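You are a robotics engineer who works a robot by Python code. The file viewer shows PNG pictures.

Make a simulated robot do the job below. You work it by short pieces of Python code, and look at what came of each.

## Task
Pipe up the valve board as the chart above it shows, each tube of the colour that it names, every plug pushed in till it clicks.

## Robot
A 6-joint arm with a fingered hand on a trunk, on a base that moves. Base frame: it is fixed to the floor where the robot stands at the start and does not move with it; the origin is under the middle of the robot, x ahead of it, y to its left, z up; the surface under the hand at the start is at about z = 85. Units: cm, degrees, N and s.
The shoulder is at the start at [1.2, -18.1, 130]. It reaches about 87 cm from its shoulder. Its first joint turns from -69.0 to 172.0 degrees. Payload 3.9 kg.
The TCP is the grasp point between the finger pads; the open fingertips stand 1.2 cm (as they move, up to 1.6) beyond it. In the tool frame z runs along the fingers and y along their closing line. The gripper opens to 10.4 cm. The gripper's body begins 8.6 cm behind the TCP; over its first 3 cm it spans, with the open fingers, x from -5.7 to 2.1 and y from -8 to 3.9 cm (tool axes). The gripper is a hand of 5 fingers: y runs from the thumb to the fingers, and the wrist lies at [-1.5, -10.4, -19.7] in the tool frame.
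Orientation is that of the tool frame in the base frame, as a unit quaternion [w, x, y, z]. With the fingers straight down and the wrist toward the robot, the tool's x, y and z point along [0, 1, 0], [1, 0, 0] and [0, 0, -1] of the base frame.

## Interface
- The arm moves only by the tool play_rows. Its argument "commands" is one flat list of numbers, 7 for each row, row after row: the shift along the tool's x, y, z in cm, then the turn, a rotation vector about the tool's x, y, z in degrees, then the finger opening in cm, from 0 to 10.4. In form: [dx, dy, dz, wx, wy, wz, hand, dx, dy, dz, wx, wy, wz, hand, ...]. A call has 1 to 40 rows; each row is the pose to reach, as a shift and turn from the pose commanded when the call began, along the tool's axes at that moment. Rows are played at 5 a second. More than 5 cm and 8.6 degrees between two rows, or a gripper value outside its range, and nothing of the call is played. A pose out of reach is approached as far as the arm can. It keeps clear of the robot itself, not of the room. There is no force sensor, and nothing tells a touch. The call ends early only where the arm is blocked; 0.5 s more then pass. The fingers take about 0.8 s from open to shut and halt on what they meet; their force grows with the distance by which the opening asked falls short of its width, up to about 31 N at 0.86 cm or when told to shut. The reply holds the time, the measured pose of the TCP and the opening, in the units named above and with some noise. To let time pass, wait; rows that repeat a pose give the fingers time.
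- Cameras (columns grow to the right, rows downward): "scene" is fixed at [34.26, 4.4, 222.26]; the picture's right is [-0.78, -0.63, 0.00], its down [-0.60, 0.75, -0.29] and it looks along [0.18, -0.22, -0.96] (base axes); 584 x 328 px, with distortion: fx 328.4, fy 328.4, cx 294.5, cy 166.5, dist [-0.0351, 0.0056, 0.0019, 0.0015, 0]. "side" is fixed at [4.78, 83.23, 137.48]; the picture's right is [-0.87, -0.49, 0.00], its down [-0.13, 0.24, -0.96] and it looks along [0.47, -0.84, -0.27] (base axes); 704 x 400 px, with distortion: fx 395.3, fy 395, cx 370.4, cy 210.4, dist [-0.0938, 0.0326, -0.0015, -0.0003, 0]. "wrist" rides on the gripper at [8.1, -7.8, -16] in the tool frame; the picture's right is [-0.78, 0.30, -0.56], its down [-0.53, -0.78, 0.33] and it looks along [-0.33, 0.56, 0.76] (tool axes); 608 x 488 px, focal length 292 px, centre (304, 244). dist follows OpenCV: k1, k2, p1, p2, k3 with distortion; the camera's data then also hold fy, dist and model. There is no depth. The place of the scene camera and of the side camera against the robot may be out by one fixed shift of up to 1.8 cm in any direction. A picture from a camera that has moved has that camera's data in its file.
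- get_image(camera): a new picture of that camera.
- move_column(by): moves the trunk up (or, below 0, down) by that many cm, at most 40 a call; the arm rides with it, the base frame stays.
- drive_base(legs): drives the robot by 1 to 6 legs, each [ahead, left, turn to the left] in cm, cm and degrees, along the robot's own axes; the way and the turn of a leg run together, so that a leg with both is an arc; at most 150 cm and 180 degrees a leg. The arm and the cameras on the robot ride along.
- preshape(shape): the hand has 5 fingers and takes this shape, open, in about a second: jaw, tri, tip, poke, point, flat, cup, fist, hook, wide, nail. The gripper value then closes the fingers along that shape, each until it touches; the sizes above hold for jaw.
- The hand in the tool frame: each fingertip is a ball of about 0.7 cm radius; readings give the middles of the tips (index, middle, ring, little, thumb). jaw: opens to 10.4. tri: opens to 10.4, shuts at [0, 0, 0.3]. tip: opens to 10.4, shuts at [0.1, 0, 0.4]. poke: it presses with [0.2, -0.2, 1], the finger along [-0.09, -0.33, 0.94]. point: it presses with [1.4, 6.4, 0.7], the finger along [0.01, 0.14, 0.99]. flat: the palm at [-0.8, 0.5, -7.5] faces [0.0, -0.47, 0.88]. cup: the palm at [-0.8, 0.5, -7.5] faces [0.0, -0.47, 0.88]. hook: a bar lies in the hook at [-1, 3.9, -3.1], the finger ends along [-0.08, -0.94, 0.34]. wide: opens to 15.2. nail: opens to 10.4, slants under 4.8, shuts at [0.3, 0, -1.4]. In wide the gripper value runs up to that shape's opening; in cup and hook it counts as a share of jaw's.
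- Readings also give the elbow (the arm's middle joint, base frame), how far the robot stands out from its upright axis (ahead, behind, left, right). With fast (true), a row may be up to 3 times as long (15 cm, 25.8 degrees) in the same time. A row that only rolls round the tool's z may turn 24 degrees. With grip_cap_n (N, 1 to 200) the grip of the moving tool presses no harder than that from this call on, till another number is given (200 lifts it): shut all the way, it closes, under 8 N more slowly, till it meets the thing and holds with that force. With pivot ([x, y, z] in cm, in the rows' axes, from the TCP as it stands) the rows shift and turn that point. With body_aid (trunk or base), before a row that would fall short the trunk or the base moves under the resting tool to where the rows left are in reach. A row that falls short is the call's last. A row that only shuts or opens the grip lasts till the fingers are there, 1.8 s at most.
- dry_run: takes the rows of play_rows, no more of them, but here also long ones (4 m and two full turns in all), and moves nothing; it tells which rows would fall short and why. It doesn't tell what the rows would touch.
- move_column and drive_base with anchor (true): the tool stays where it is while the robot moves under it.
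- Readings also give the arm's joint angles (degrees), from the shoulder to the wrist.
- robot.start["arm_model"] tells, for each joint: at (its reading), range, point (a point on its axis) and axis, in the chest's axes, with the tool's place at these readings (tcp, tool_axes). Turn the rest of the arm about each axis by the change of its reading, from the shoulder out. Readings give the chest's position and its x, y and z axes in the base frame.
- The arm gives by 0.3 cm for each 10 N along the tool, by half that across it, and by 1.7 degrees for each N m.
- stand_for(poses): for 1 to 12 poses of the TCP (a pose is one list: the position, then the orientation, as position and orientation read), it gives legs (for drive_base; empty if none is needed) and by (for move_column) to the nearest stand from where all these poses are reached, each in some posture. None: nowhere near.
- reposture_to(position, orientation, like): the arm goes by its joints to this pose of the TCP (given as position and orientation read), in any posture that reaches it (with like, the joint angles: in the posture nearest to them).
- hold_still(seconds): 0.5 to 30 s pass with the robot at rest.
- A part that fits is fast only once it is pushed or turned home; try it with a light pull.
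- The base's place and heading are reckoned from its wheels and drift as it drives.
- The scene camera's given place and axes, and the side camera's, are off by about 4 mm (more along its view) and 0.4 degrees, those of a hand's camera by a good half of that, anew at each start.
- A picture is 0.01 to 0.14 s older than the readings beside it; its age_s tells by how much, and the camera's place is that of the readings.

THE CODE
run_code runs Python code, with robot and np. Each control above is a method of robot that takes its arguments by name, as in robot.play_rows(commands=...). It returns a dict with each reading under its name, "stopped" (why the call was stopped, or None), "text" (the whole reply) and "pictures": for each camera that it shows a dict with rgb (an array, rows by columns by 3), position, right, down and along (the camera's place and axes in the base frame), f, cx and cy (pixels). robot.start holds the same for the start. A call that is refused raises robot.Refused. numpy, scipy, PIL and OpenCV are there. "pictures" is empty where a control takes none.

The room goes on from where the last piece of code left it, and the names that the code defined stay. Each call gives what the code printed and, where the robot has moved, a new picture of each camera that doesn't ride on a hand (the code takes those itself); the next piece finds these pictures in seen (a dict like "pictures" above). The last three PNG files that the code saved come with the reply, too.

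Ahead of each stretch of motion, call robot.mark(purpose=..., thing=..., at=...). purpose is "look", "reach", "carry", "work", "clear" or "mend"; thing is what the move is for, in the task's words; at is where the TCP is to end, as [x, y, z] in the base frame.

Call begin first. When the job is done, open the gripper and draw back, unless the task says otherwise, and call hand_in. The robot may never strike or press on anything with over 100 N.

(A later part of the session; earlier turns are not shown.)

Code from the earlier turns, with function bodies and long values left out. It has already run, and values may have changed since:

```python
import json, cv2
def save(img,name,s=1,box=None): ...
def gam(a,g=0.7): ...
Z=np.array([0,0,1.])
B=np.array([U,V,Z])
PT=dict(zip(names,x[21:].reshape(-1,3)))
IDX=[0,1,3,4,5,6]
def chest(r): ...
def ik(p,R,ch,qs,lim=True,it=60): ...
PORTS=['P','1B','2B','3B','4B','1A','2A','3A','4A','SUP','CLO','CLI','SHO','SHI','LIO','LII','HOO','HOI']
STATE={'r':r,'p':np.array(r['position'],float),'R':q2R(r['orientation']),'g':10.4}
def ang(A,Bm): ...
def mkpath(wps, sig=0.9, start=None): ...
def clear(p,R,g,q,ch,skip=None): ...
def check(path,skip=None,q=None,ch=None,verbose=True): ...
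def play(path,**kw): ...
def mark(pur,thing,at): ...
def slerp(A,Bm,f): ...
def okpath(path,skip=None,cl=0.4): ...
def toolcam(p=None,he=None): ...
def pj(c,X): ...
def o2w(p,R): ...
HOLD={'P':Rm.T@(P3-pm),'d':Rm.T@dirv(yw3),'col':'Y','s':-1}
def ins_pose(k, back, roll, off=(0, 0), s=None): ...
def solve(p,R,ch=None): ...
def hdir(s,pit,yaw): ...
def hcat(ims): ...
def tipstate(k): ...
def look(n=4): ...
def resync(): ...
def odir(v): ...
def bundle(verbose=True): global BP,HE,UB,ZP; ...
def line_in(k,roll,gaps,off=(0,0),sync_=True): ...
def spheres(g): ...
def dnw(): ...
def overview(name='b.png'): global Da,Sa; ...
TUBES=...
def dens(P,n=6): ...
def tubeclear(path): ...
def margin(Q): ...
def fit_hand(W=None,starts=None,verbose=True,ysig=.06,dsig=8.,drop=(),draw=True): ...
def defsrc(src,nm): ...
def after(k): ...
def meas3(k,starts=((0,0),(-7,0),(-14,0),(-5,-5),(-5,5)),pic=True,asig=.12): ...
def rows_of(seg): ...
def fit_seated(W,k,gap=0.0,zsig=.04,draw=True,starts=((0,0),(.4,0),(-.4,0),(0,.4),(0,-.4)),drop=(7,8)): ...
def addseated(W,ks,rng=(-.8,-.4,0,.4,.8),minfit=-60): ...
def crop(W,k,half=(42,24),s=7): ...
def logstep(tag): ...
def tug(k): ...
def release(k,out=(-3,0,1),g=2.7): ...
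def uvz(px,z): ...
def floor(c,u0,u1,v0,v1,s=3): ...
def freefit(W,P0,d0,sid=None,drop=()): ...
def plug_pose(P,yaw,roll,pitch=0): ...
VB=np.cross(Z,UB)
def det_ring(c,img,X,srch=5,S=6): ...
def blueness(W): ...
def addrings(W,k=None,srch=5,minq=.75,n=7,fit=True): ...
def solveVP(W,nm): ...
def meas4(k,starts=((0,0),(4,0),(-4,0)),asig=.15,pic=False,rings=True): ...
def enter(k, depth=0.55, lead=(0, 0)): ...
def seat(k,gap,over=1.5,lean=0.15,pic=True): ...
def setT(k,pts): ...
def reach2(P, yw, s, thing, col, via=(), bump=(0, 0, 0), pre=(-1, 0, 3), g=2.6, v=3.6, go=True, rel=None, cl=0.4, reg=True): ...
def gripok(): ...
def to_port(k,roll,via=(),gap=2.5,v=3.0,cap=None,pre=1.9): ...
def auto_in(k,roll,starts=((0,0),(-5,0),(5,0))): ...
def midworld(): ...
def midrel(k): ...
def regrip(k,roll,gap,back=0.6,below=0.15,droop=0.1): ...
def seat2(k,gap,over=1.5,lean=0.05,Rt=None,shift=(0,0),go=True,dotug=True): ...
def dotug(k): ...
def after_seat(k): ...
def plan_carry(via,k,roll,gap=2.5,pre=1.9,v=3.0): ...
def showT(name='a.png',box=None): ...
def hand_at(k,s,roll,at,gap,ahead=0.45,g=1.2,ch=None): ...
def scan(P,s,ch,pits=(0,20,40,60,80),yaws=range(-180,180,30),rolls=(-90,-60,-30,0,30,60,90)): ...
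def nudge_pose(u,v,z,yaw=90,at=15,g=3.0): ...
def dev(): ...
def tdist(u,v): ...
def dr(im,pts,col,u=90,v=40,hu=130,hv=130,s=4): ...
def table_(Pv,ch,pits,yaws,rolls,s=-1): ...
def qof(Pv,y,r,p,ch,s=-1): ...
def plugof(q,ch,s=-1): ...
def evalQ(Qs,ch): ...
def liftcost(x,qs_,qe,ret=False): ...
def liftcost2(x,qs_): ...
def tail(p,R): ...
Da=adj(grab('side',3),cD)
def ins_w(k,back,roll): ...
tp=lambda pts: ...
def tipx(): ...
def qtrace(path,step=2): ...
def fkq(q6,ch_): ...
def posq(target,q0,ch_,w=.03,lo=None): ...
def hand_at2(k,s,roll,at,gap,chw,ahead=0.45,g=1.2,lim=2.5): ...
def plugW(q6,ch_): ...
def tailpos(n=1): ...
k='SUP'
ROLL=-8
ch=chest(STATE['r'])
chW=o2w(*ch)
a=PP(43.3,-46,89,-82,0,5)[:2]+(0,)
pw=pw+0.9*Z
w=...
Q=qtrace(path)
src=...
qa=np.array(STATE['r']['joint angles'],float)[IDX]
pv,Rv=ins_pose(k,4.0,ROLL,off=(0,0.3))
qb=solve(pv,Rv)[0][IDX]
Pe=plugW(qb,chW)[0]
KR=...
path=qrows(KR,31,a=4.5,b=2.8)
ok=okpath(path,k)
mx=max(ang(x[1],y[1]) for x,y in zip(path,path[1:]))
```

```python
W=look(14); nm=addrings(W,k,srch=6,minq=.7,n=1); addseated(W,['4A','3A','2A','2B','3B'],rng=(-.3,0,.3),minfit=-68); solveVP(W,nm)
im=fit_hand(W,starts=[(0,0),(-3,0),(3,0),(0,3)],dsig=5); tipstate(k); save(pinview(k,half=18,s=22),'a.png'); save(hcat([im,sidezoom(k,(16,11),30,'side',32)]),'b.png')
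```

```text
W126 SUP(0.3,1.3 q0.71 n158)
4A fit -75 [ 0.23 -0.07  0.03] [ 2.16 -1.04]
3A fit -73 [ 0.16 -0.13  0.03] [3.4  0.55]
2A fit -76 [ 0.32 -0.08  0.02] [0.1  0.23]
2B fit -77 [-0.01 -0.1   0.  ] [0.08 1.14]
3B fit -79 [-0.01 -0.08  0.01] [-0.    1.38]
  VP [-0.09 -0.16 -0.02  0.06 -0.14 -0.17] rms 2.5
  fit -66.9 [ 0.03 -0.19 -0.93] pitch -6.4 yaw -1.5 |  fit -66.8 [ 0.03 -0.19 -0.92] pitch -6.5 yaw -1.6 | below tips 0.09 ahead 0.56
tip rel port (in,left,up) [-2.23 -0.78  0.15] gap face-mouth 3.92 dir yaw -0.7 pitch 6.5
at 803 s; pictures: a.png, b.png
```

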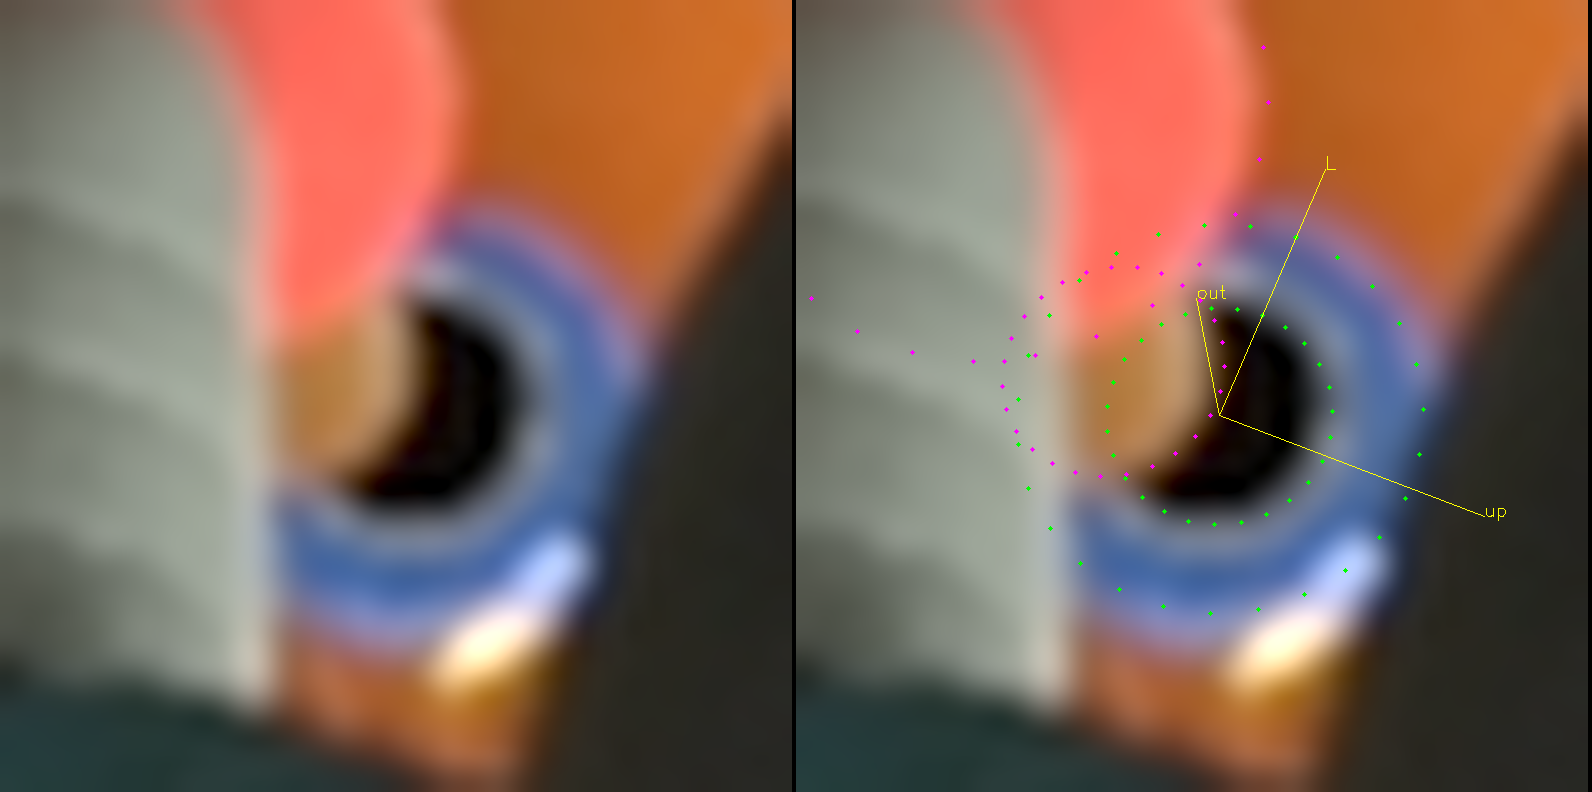

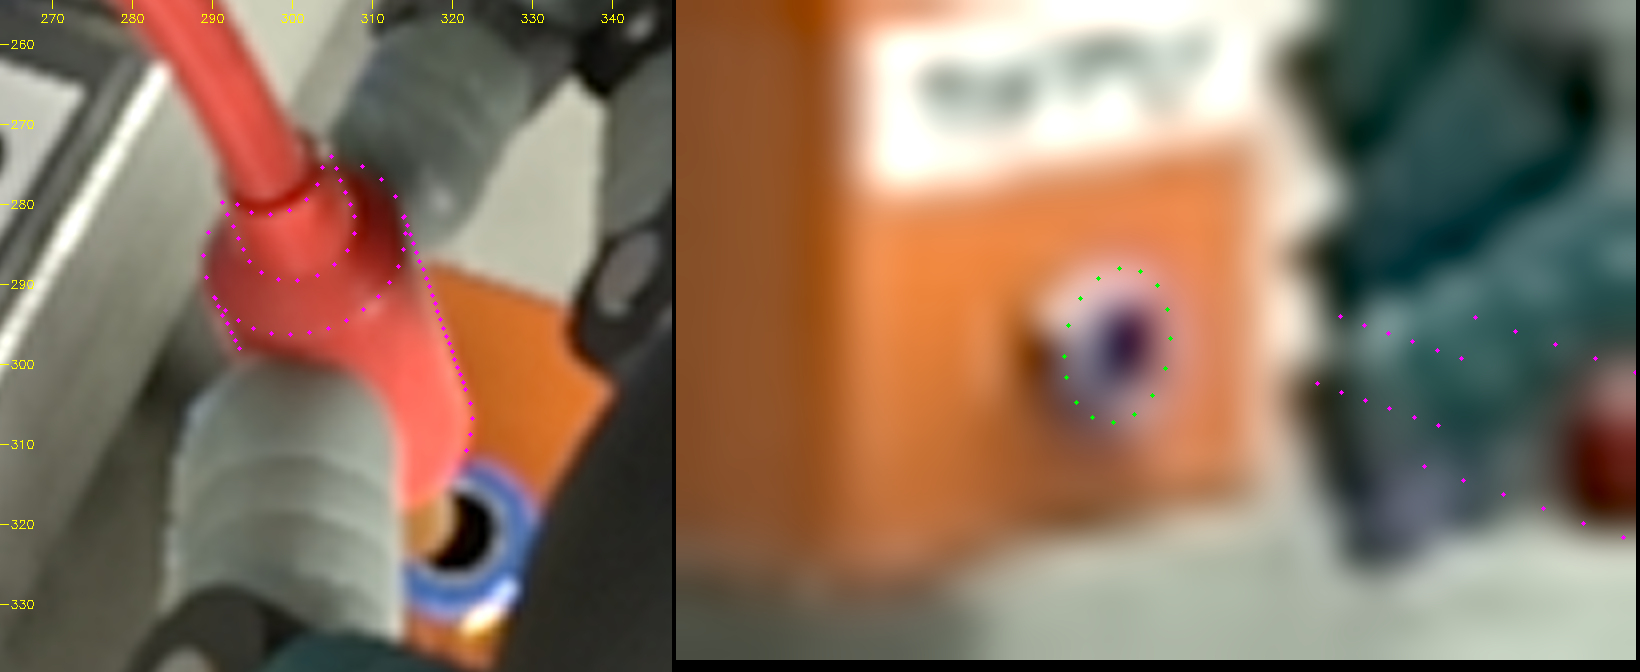

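```python
resync(); ws=line_in(k,ROLL,[3.1,2.45,2.0],(0,-0.05)); ws[0]=(ws[0][0]-0.15*odir(VB),slerp(STATE['R'],ws[0][1],.6),0)
if okpath(ws,k):
    play(ws); W=look(14); nm=addrings(W,k,srch=5,minq=.7,n=1); addseated(W,['4A','3A','2A','2B','3B'],rng=(-.2,0,.2),minfit=-68); solveVP(W,nm)
    im=fit_hand(W,starts=[(0,0),(-3,0)],dsig=4); tipstate(k); dev(); save(pinview(k,half=16,s=24),'a.png'); save(hcat([im,sidezoom(k,(16,11),30,'side',32)]),'b.png')
```

```text
rows 3 ikerr 0.01 margin 26 maxdq 5 clear (2.2, 'ldip', 'sup', 2) q [38, 24, 93, 47, -88, -84]
t 804.0 uvz [ 59.01  -7.35 111.58] err [ 0.12 -0.06  0.13] (reply [-0.14 -0.06  0.12] ) rot 0.4 grip 0.79 tips [0.34, 0.98, -1.3] [0.41, -1.45, -1.42] q [39, 23, 94, 46, -90, -84] 
W127 
4A fit -70 [ 0.27 -0.1   0.03] [ 2.84 -0.59]
3A fit -69 [ 0.23 -0.17  0.03] [2.39 0.42]
2A fit -73 [ 0.25 -0.18  0.02] [ 0.53 -0.11]
2B fit -75 [ 0.01 -0.17 -0.  ] [-0.37  0.44]
3B fit -79 [ 0.02 -0.22 -0.02] [-2.69 -0.65]
  fit -63.3 [ 0.02 -0.2  -0.92] pitch -7.4 yaw -1.4 |  fit -63.3 [ 0.01 -0.2  -0.91] pitch -7.6 yaw -1.6 | below tips 0.11 ahead 0.55
tip rel port (in,left,up) [-0.16 -0.04  0.13] gap face-mouth 1.86 dir yaw 0.3 pitch 0.9
dev [ 0.13 -0.05  0.13 -0.4   0.11  0.06] [[0.34, 0.98, -1.3], [0.41, -1.45, -1.42]] 0.0015 [-3.78 -0.09  0.19]
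at 804 s; pictures: scene, side, a.png, b.png
```

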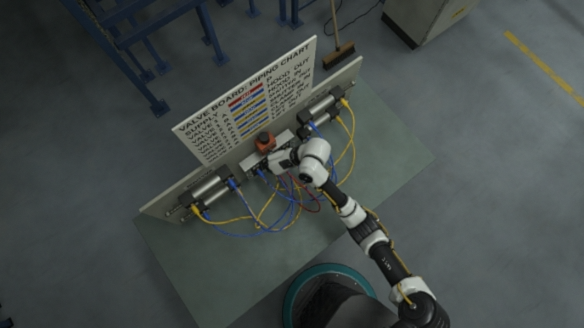

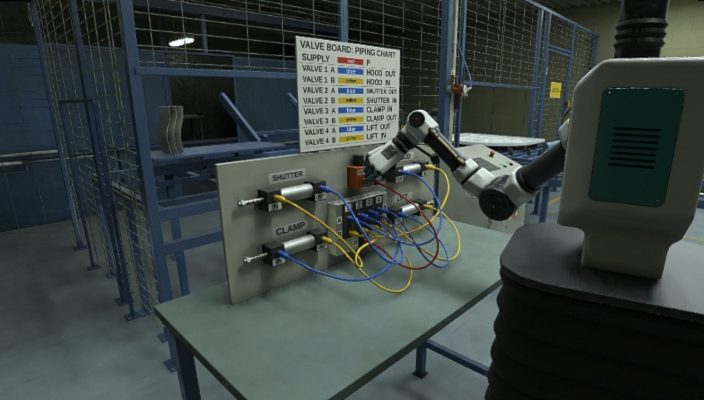

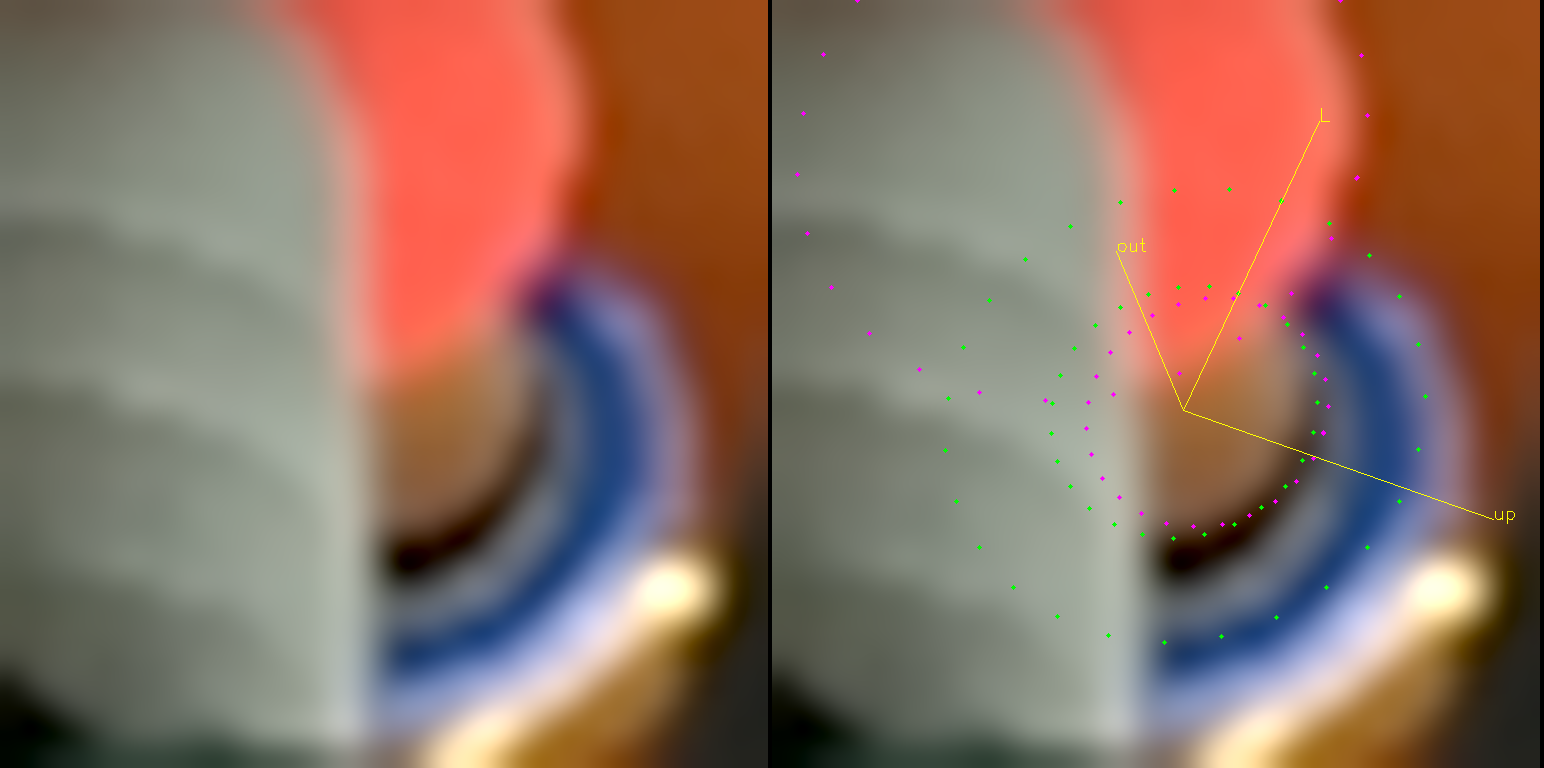

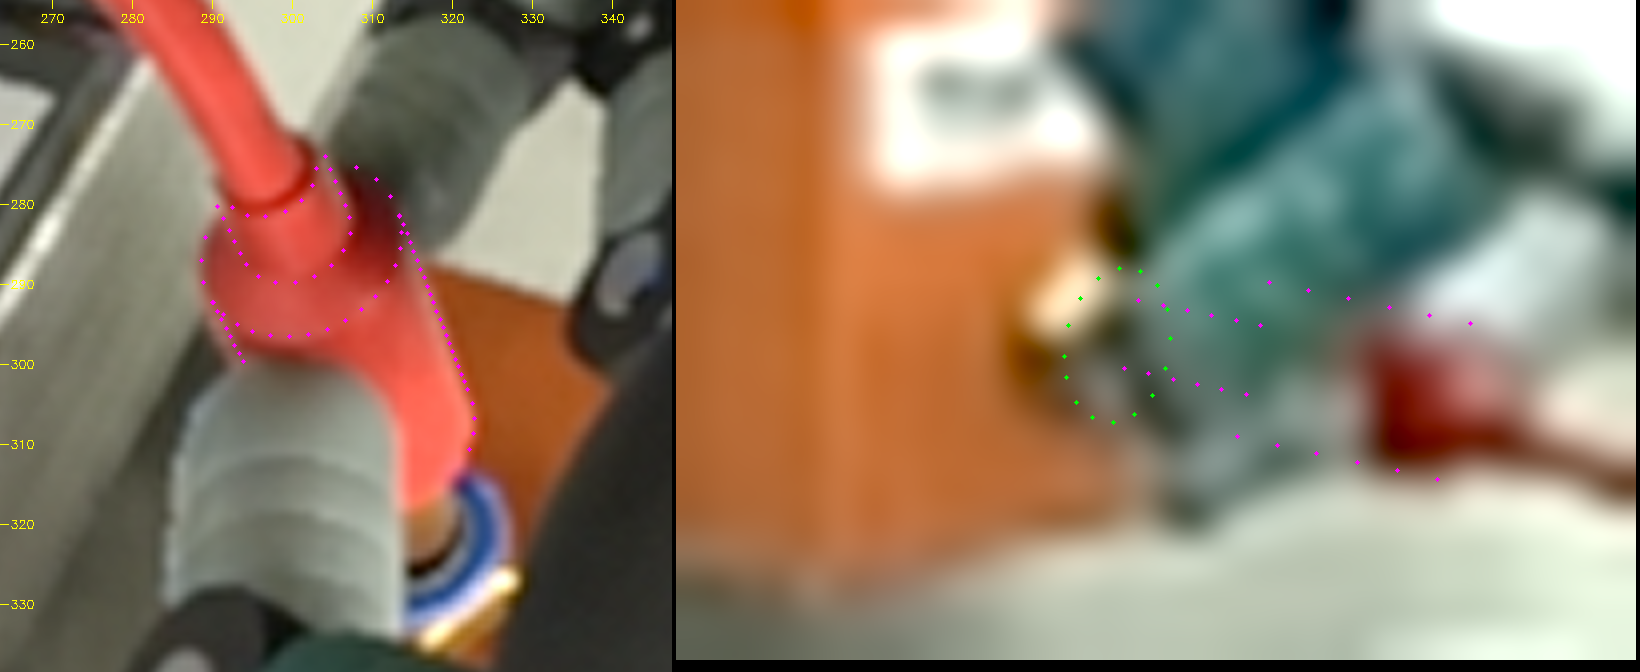

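```python
mark('work','push the red plug into SUPPLY',ins_pose(k,0,ROLL)[0])
p0,R0=STATE['p'],STATE['R']; ub=odir(UB); vb=odir(VB)
seq=[(0.22,0.0,-0.01),(0.42,0.0,-0.01),(0.56,-0.04,-0.01),(0.69,0.0,0.05),(0.82,0.04,-0.01),(0.95,0.0,-0.02)]
play([(p0+a*ub+b*vb+c_*Z,R0,0) for a,b,c_ in seq])
W=look(12); im=fit_hand(W,starts=[(0,0),(0,-3),(-3,0)],dsig=4); tipstate(k); dev(); print(logstep('in')[:4]); save(pinview(k,half=16,s=24),'a.png'); save(im,'b.png')
```

```text
t 805.4 uvz [ 59.7   -7.26 111.52] err [-0.14  0.1   0.09] (reply [-0.09  0.08  0.08] ) rot 0.4 grip 0.79 tips [0.34, 0.98, -1.3] [0.41, -1.45, -1.42] q [40, 23, 91, 45, -89, -85] 
  fit -59.9 [-0.01 -0.22 -0.93] pitch -6.9 yaw -1.4 |  fit -59.3 [ 0.01 -0.22 -0.94] pitch -6.7 yaw -0.9 | below tips 0.08 ahead 0.57
tip rel port (in,left,up) [0.53 0.07 0.07] gap face-mouth 1.17 dir yaw 0.2 pitch 0.3
dev [-0.14  0.1   0.09 -0.36  0.16  0.02] [[0.34, 0.98, -1.3], [0.41, -1.45, -1.42]] 0.0011 [-3.11  0.04  0.14]
('in', 60.21, -0.12, 0.0011)
at 805 s; pictures: scene, side, a.png, b.png
```

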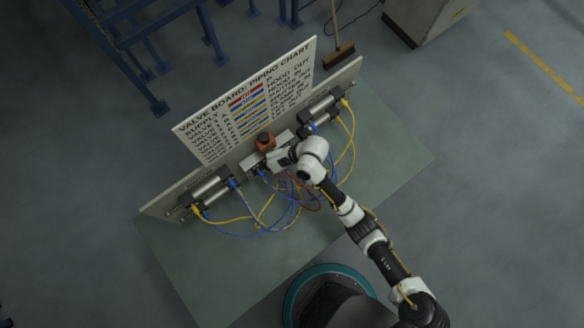

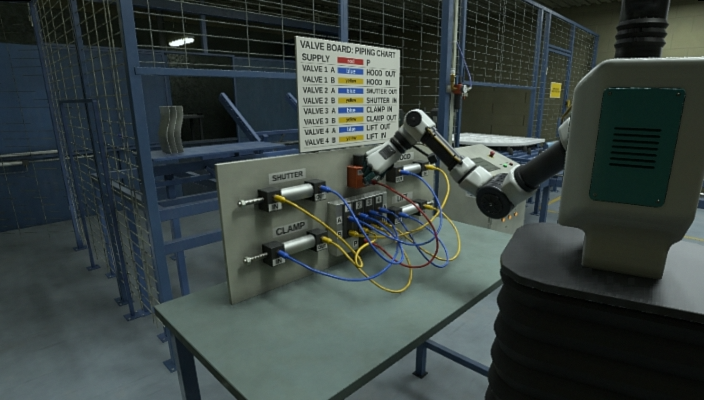

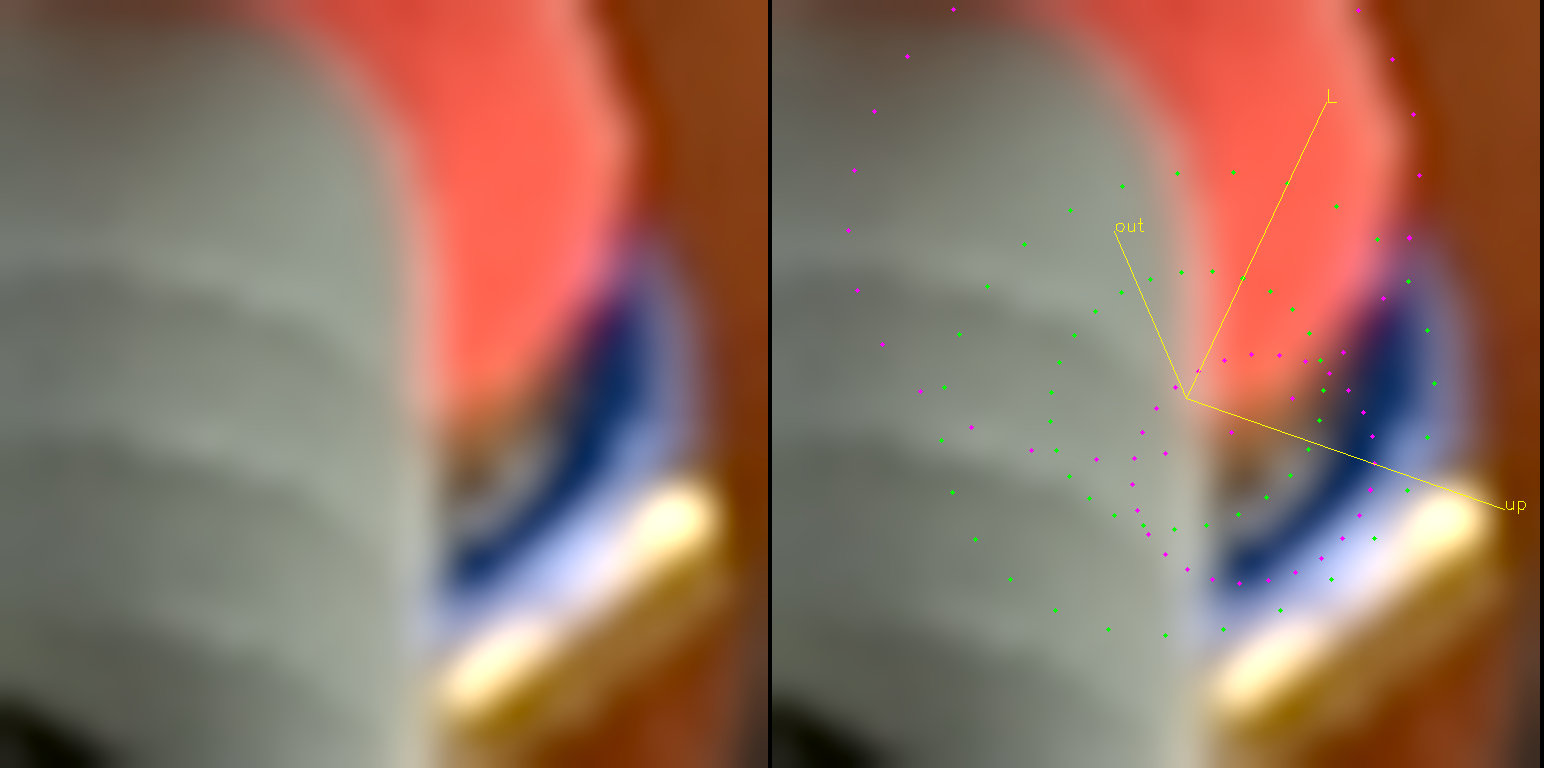

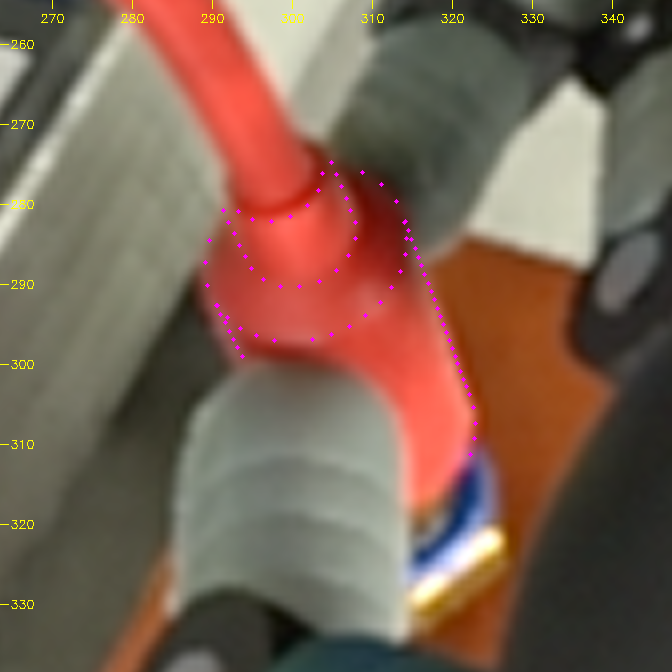

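```python
print(seat3(k,0.97,(-0.03,0.0))); dev(); W=look(10); addseated(W,['SUP','4A','3A','2A','2B'],rng=(-.3,0,.3),minfit=-999); save(pinview(k,half=16,s=24),'b.png'); save(sidezoom(k,(22,18),22,'side',24),'c.png')
```

```text
rows 9 ikerr 0.00 margin 27 maxdq 2 clear (0.2, 'ldip', 'sup', 3) q [42, 23, 87, 45, -87, -87]
t 807.5 uvz [ 60.89  -7.46 111.53] err [-0.43  0.03  0.1 ] (reply [-0.5   0.07  0.28] ) rot 0.4 grip 0.79 tips [0.42, 1.11, -1.34] [0.41, -1.45, -1.42] q [43, 22, 87, 44, -89, -87] 
('press', 61.7, -0.47, -0.0005) tips rel port [-1.95 -0.01  0.13]
True
dev [-0.43  0.03  0.1  -0.3   0.25  0.01] [[0.42, 1.11, -1.34], [0.41, -1.45, -1.42]] -0.0005 [-1.95 -0.01  0.13]
SUP fit -58 [ 0.04 -0.02  0.03] [0.91 2.07]
4A fit -69 [0.1  0.01 0.03] [ 1.59 -1.13]
3A fit -65 [-0.01 -0.08  0.03] [1.82 1.81]
2A fit -71 [ 0.03 -0.07  0.02] [-1.14  0.31]
2B fit -73 [-0.09 -0.06 -0.  ] [-1.18  0.79]
at 808 s; pictures: scene, side, a.png, b.png, c.png
```

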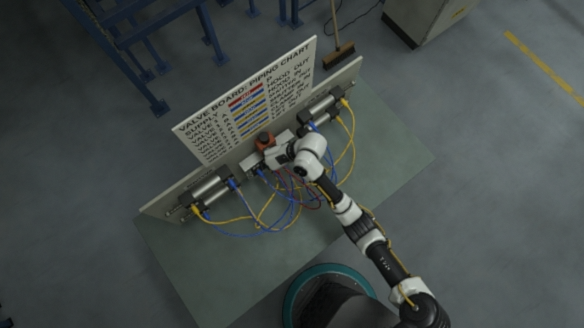

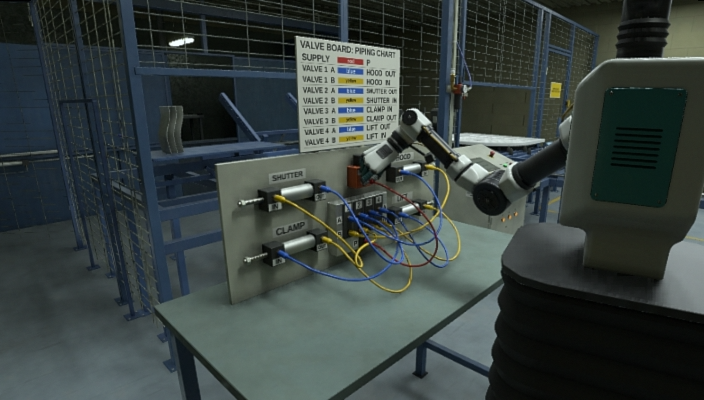

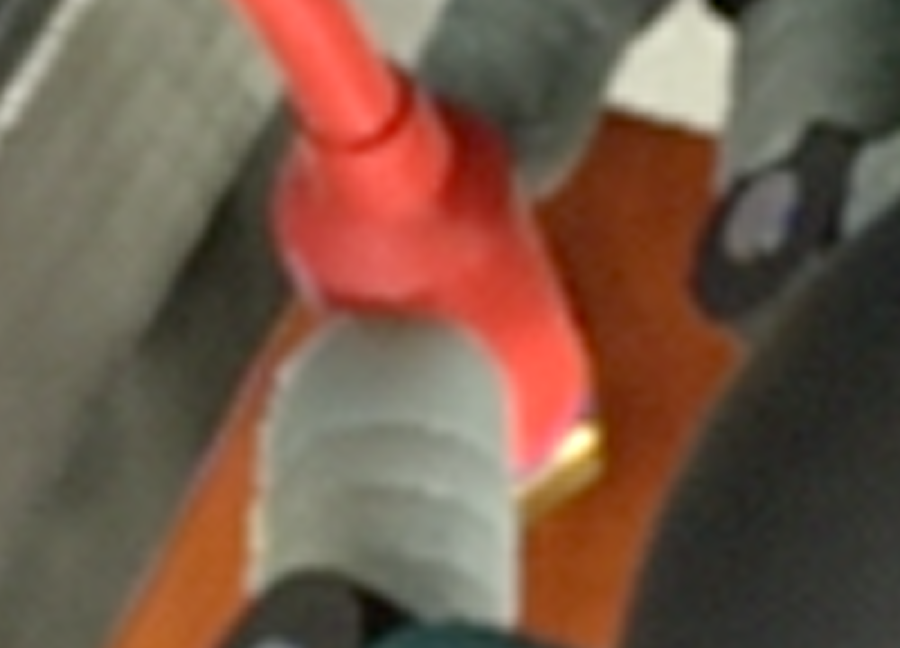

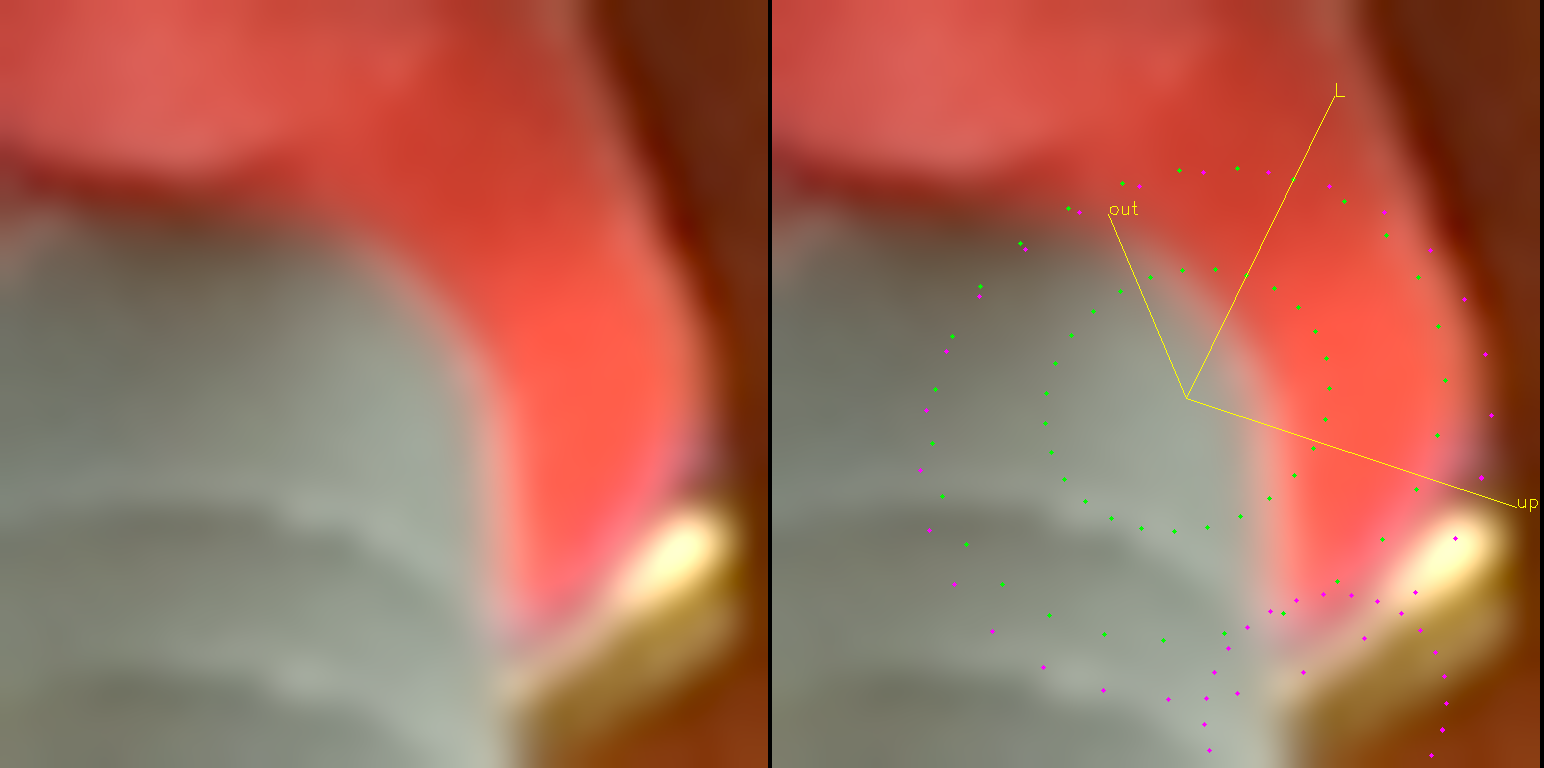

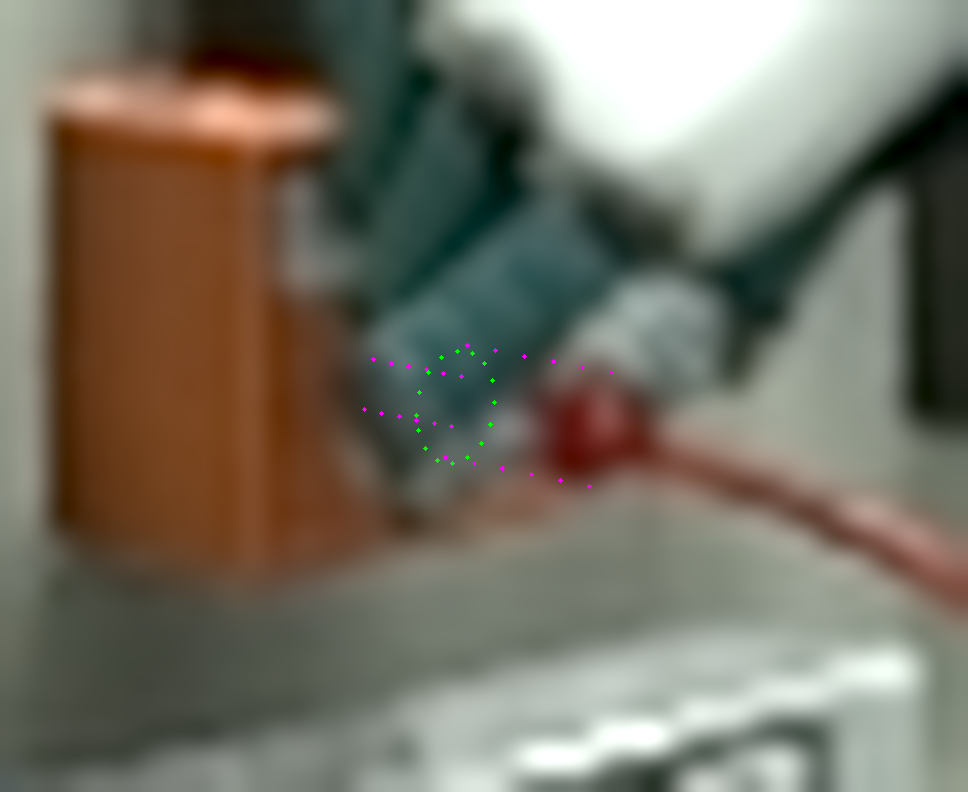

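```python
dotug2(k,(0,0),0.34); dev(); W=look(10); addseated(W,['SUP','4A','3A','2A','2B'],rng=(-.3,0,.3),minfit=-999); overview('b.png'); save(gam(Da['rgb']),'c.png',5,(280,110,520,300))
```

```text
t 808.2 uvz [ 60.84  -7.54 111.52] err [ 0.33 -0.11  0.09] (reply [ 0.26 -0.    0.27] ) rot 0.3 grip 0.79 tips [0.38, 1.06, -1.3] [0.31, -1.46, -1.39] q [42, 22, 88, 44, -89, -86] 
('tug', 60.89, 0.29, 0.0023)
dev [ 0.33 -0.1   0.09 -0.29  0.04  0.01] [[0.38, 1.06, -1.3], [0.31, -1.46, -1.39]] 0.0023 [-1.92 -0.12  0.14]
SUP fit -63 [ 0.17 -0.08  0.02] [1.43 0.88]
4A fit -70 [ 0.11 -0.08  0.03] [1.71 0.02]
3A fit -65 [ 0.17 -0.17  0.03] [1.56 1.11]
2A fit -71 [ 0.07 -0.15  0.02] [-0.61  0.3 ]
2B fit -73 [-0.1  -0.15 -0.  ] [-1.15  0.79]
at 808 s; pictures: scene, side, a.png, b.png, c.png
```

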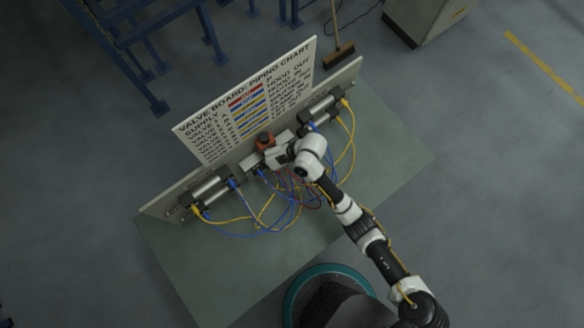

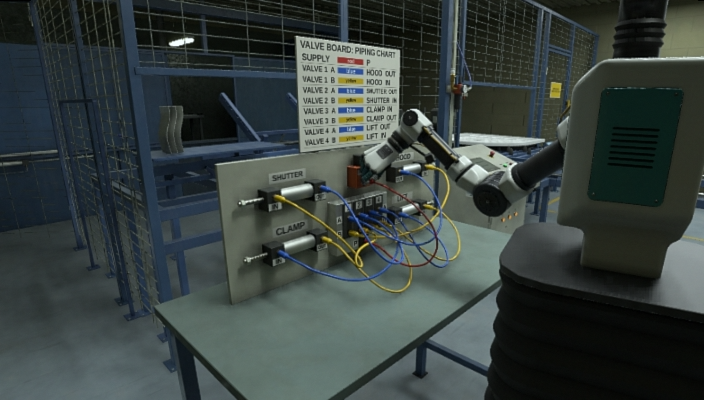

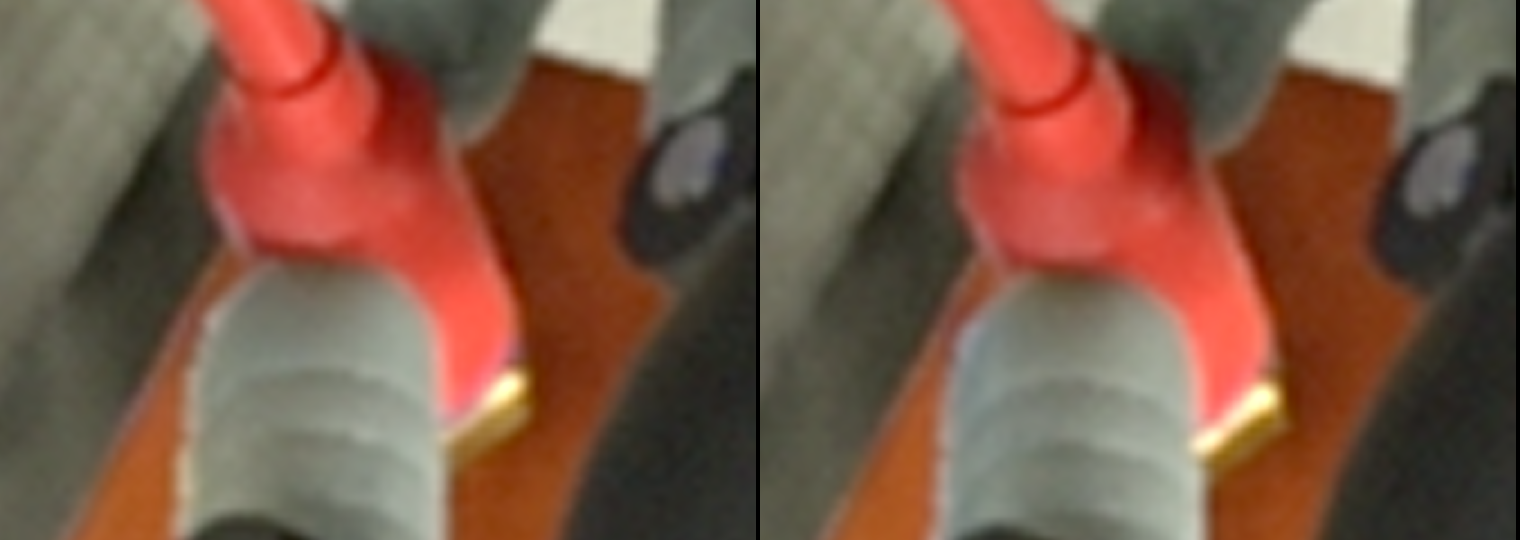

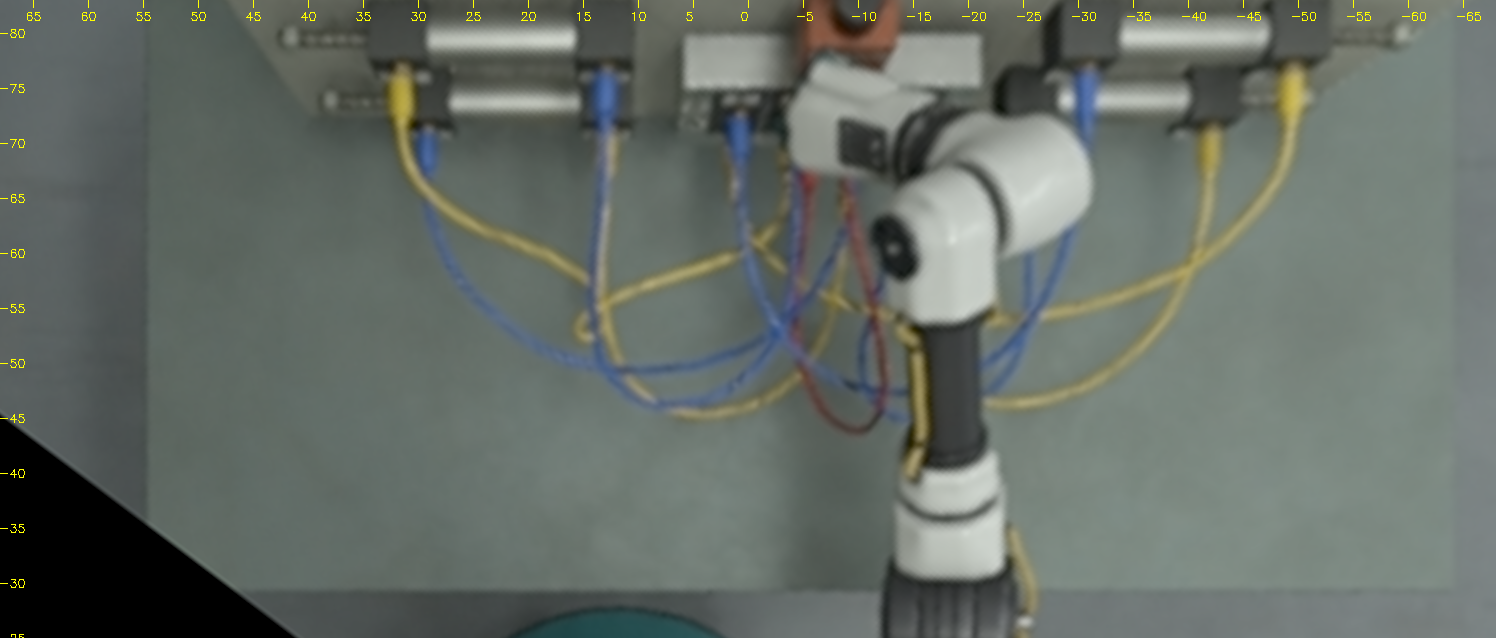

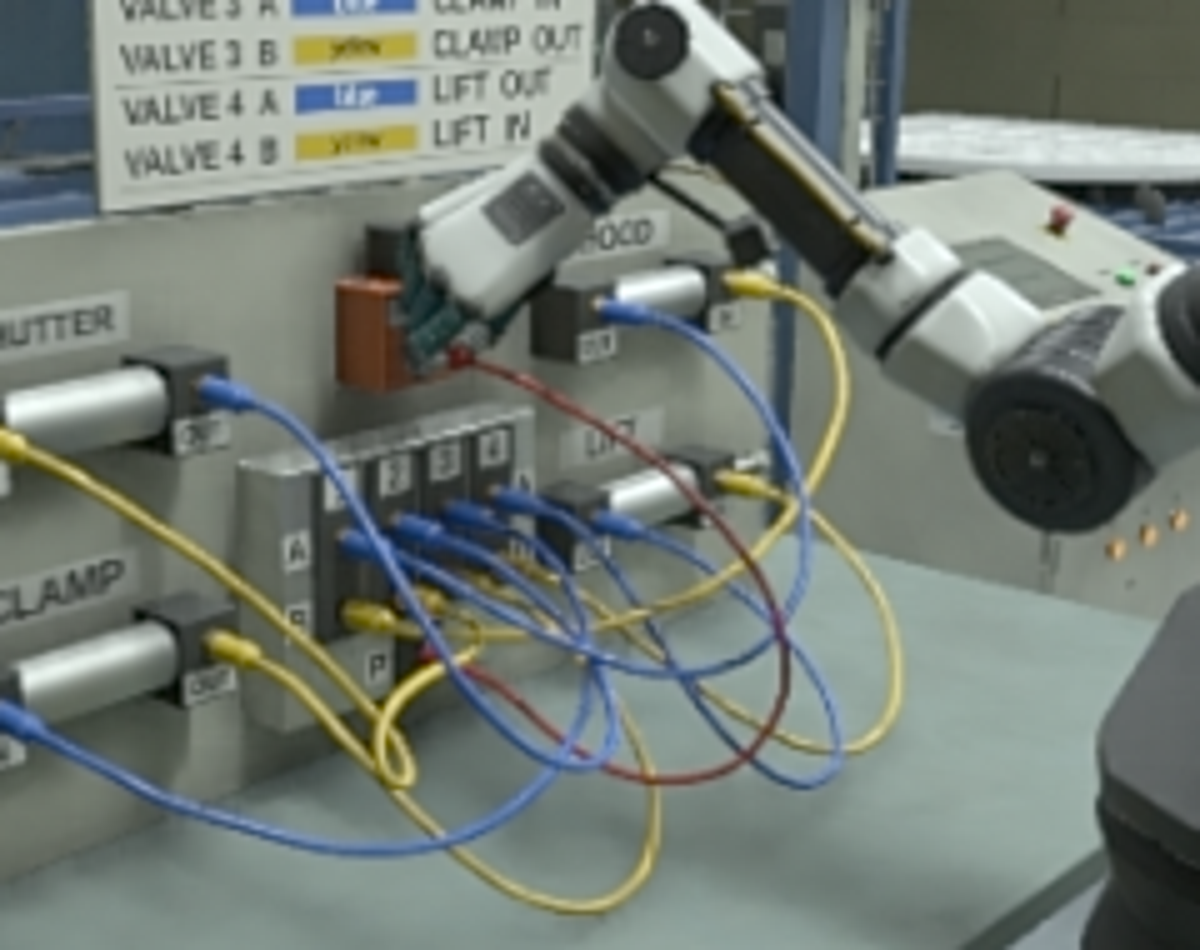

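```python
setT('R',[(64,-4.6,92.3),(58,-4,91),(52,-3.5,89),(46,-5,89),(43.5,-8,92),(44,-9.5,97),(47,-9,103),(52,-7.5,108),(58,-5.5,111.3),(64,-4.6,112.2)])
ch=chest(STATE['r']); chW=o2w(*ch); q0=np.array(STATE['r']['joint angles'],float)[IDX]; tc=toolcam(W); SPH=spheres(5)
mask=np.zeros((488,608),np.uint8); cv2.fillPoly(mask,[np.array([(255,400),(262,300),(300,230),(350,170),(420,165),(608,290),(608,488),(440,488),(330,420)],np.int32)],1)
rng_=np.random.default_rng(0); Qs=q0+rng_.normal(size=(40000,6))*[18,18,18,25,18,25]+[-8,5,15,0,5,0]; Qs=Qs[margin(Qs)>14]
Pp,d,C,rad,R=evalQ(Qs,chW); ok=(Pp[:,0]<52)&(Pp[:,0]>30)&(Pp[:,2]>120); Qs,Pp,C,R=Qs[ok],Pp[ok],C[ok],R[ok]
TB=np.vstack([dens(T)[::3] for T in TUBES.values()])@B.T; ct=np.array([(np.linalg.norm(c[:,None]-TB[None],axis=2).min(1)-rad).min() for c in C]); cb=(72.3-C[:,:,0]-rad).min(1); ok=(ct>12)&(cb>15); Qs,Pp,R,ct=Qs[ok],Pp[ok],R[ok],ct[ok]
X=np.array([PT[j] for j in PORTS]); out=[]
for q6,P_,R_,c_ in zip(Qs,Pp,R,ct):
    p=B.T@P_-R_@HOLD['P']; Xt=(X-p)@R_; dep=(Xt-tc['position'])@tc['along']; uv=pj(tc,Xt); v_=X-(p+R_@tc['position']); dist=np.linalg.norm(v_,axis=1); sn=np.sqrt(1-((v_@UB)/dist)**2)
    ins=(dep>3)&(uv[:,0]>15)&(uv[:,0]<593)&(uv[:,1]>15)&(uv[:,1]<473); vis=np.array([i and not mask[int(a[1]),int(a[0])] for i,a in zip(ins,uv)])
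    out.append((vis.sum()+ (vis*np.minimum(292/np.maximum(dep,1)*sn,7)).sum()/7-np.abs(q6-q0).max()/40,vis.sum(),q6.round(0),P_.round(0),round(c_,1),[j for j,a in zip(PORTS,vis) if not a]))
out.sort(key=lambda a:-a[0]); print(len(out),q0.round(0))
for o in out[:6]: print(o)
```

```text
1214 [ 42.  22.  88.  44. -89. -86.]
(np.float64(23.425980635774962), np.int64(14), array([ 38.,  43., 127.,  69., -94., -44.]), array([ 51.,  -2., 128.]), np.float64(17.4), ['LIO', 'LII', 'HOO', 'HOI'])
(np.float64(23.139355743011738), np.int64(13), array([ 40.,  54., 112.,  99., -89., -69.]), array([ 51.,  -4., 128.]), np.float64(17.0), ['SHI', 'LIO', 'LII', 'HOO', 'HOI'])
(np.float64(22.708867925203002), np.int64(14), array([ 33.,  52., 128.,  76., -88., -43.]), array([ 50.,  -4., 126.]), np.float64(16.7), ['LIO', 'LII', 'HOO', 'HOI'])
(np.float64(22.414275593238276), np.int64(13), array([ 26.,  48., 129.,  71., -78., -66.]), array([ 52.,  -1., 124.]), np.float64(13.5), ['4B', 'LIO', 'LII', 'HOO', 'HOI'])
(np.float64(21.084429966843864), np.int64(12), array([  36.,   45.,  127.,   83., -100.,  -78.]), array([ 49.,  -2., 124.]), np.float64(15.8), ['SHO', 'SHI', 'LIO', 'LII', 'HOO', 'HOI'])
(np.float64(20.574671149665864), np.int64(12), array([ 43.,  60., 125.,  88., -85., -87.]), array([ 51.,  -6., 136.]), np.float64(23.8), ['4B', '4A', 'LIO', 'LII', 'HOO', 'HOI'])
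at 808 s; pictures: none, as the robot has not moved
```

```python
r1,w=release(k,out=(-2.5,0,2.0),g=2.6); qt_=np.array([36,42,125,66,-92,-47.])
qa=ik(w[-1][0],w[-1][1],ch,STATE['r']['joint angles'])[0]
w2=w+[fkq(qa[IDX]+(qt_-qa[IDX])*f,ch)[:2]+(2.6+5.4*f,3.3) for f in (.2,.4,.6,.8,1)]
path=r1+mkpath(w2,sig=0.85,start=r1[-1]); ok=okpath(path,k,-0.1); tc_=tubeclear(path[5:]); qs(path); print([clear(p,R,g,solve(p,R)[0],ch,k)[0] for p,R,g in path],np.array([B@o2wP(p) for p,R,g in path[::2]]).round(0).tolist())
if ok and min(v[0] for v in tc_.values())>1.5:
    mark('clear','red plug in SUPPLY',path[-1][0]); play(path,grip_cap_n=10); W=look(16); save(gam(W['rgb']),'a.png',2.6); overview('b.png'); save(gam(Da['rgb']),'c.png',5,(230,130,490,305))
```

```text
rows 13 ikerr 0.00 margin 19 maxdq 7 clear (0.4, 'ldip', 'sup', 0) q [36, 42, 125, 66, -92, -47]
tubes {'Y1': (17.3, 'itip', 0), 'Y2': (17.9, 'ttip', 0), 'Y4': (18.7, 'ttip', 0), 'B3': (14.5, 'ttip', 0), 'Y3': (17.7, 'itip', 0), 'B4': (13.5, 'ttip', 0), 'B1': (12.7, 'ipip', 0), 'B2': (13.0, 'tip', 0), 'R': (3.0, 'itip', 0)}
[[41, 23, 88, 46, -88, -87], [41, 23, 88, 46, -88, -87], [42, 23, 90, 46, -90, -85], [41, 26, 99, 49, -94, -77], [38, 34, 112, 57, -93, -63], [36, 40, 123, 64, -92, -50], [36, 42, 125, 66, -92, -47]]
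[0.4, 0.4, 0.4, 0.5, 0.9, 2.0, 3.9, 6.5, 8.9, 11.9, 14.5, 15.6, 15.8] [[67.0, -4.0, 111.0], [67.0, -4.0, 112.0], [66.0, -4.0, 113.0], [63.0, -4.0, 117.0], [59.0, -4.0, 122.0], [55.0, -3.0, 125.0], [53.0, -3.0, 126.0]]
t 812.3 uvz [ 47.56  -4.61 125.91] err [-0.22  0.21  0.22] (reply [-0.21  0.1   0.2 ] ) rot 0.4 grip 8.15 tips [0.04, 4.68, 0.4] [-0.02, -4.67, 0.3] q [38, 39, 125, 64, -96, -47]
at 812 s; pictures: scene, side, a.png, b.png, c.png
```

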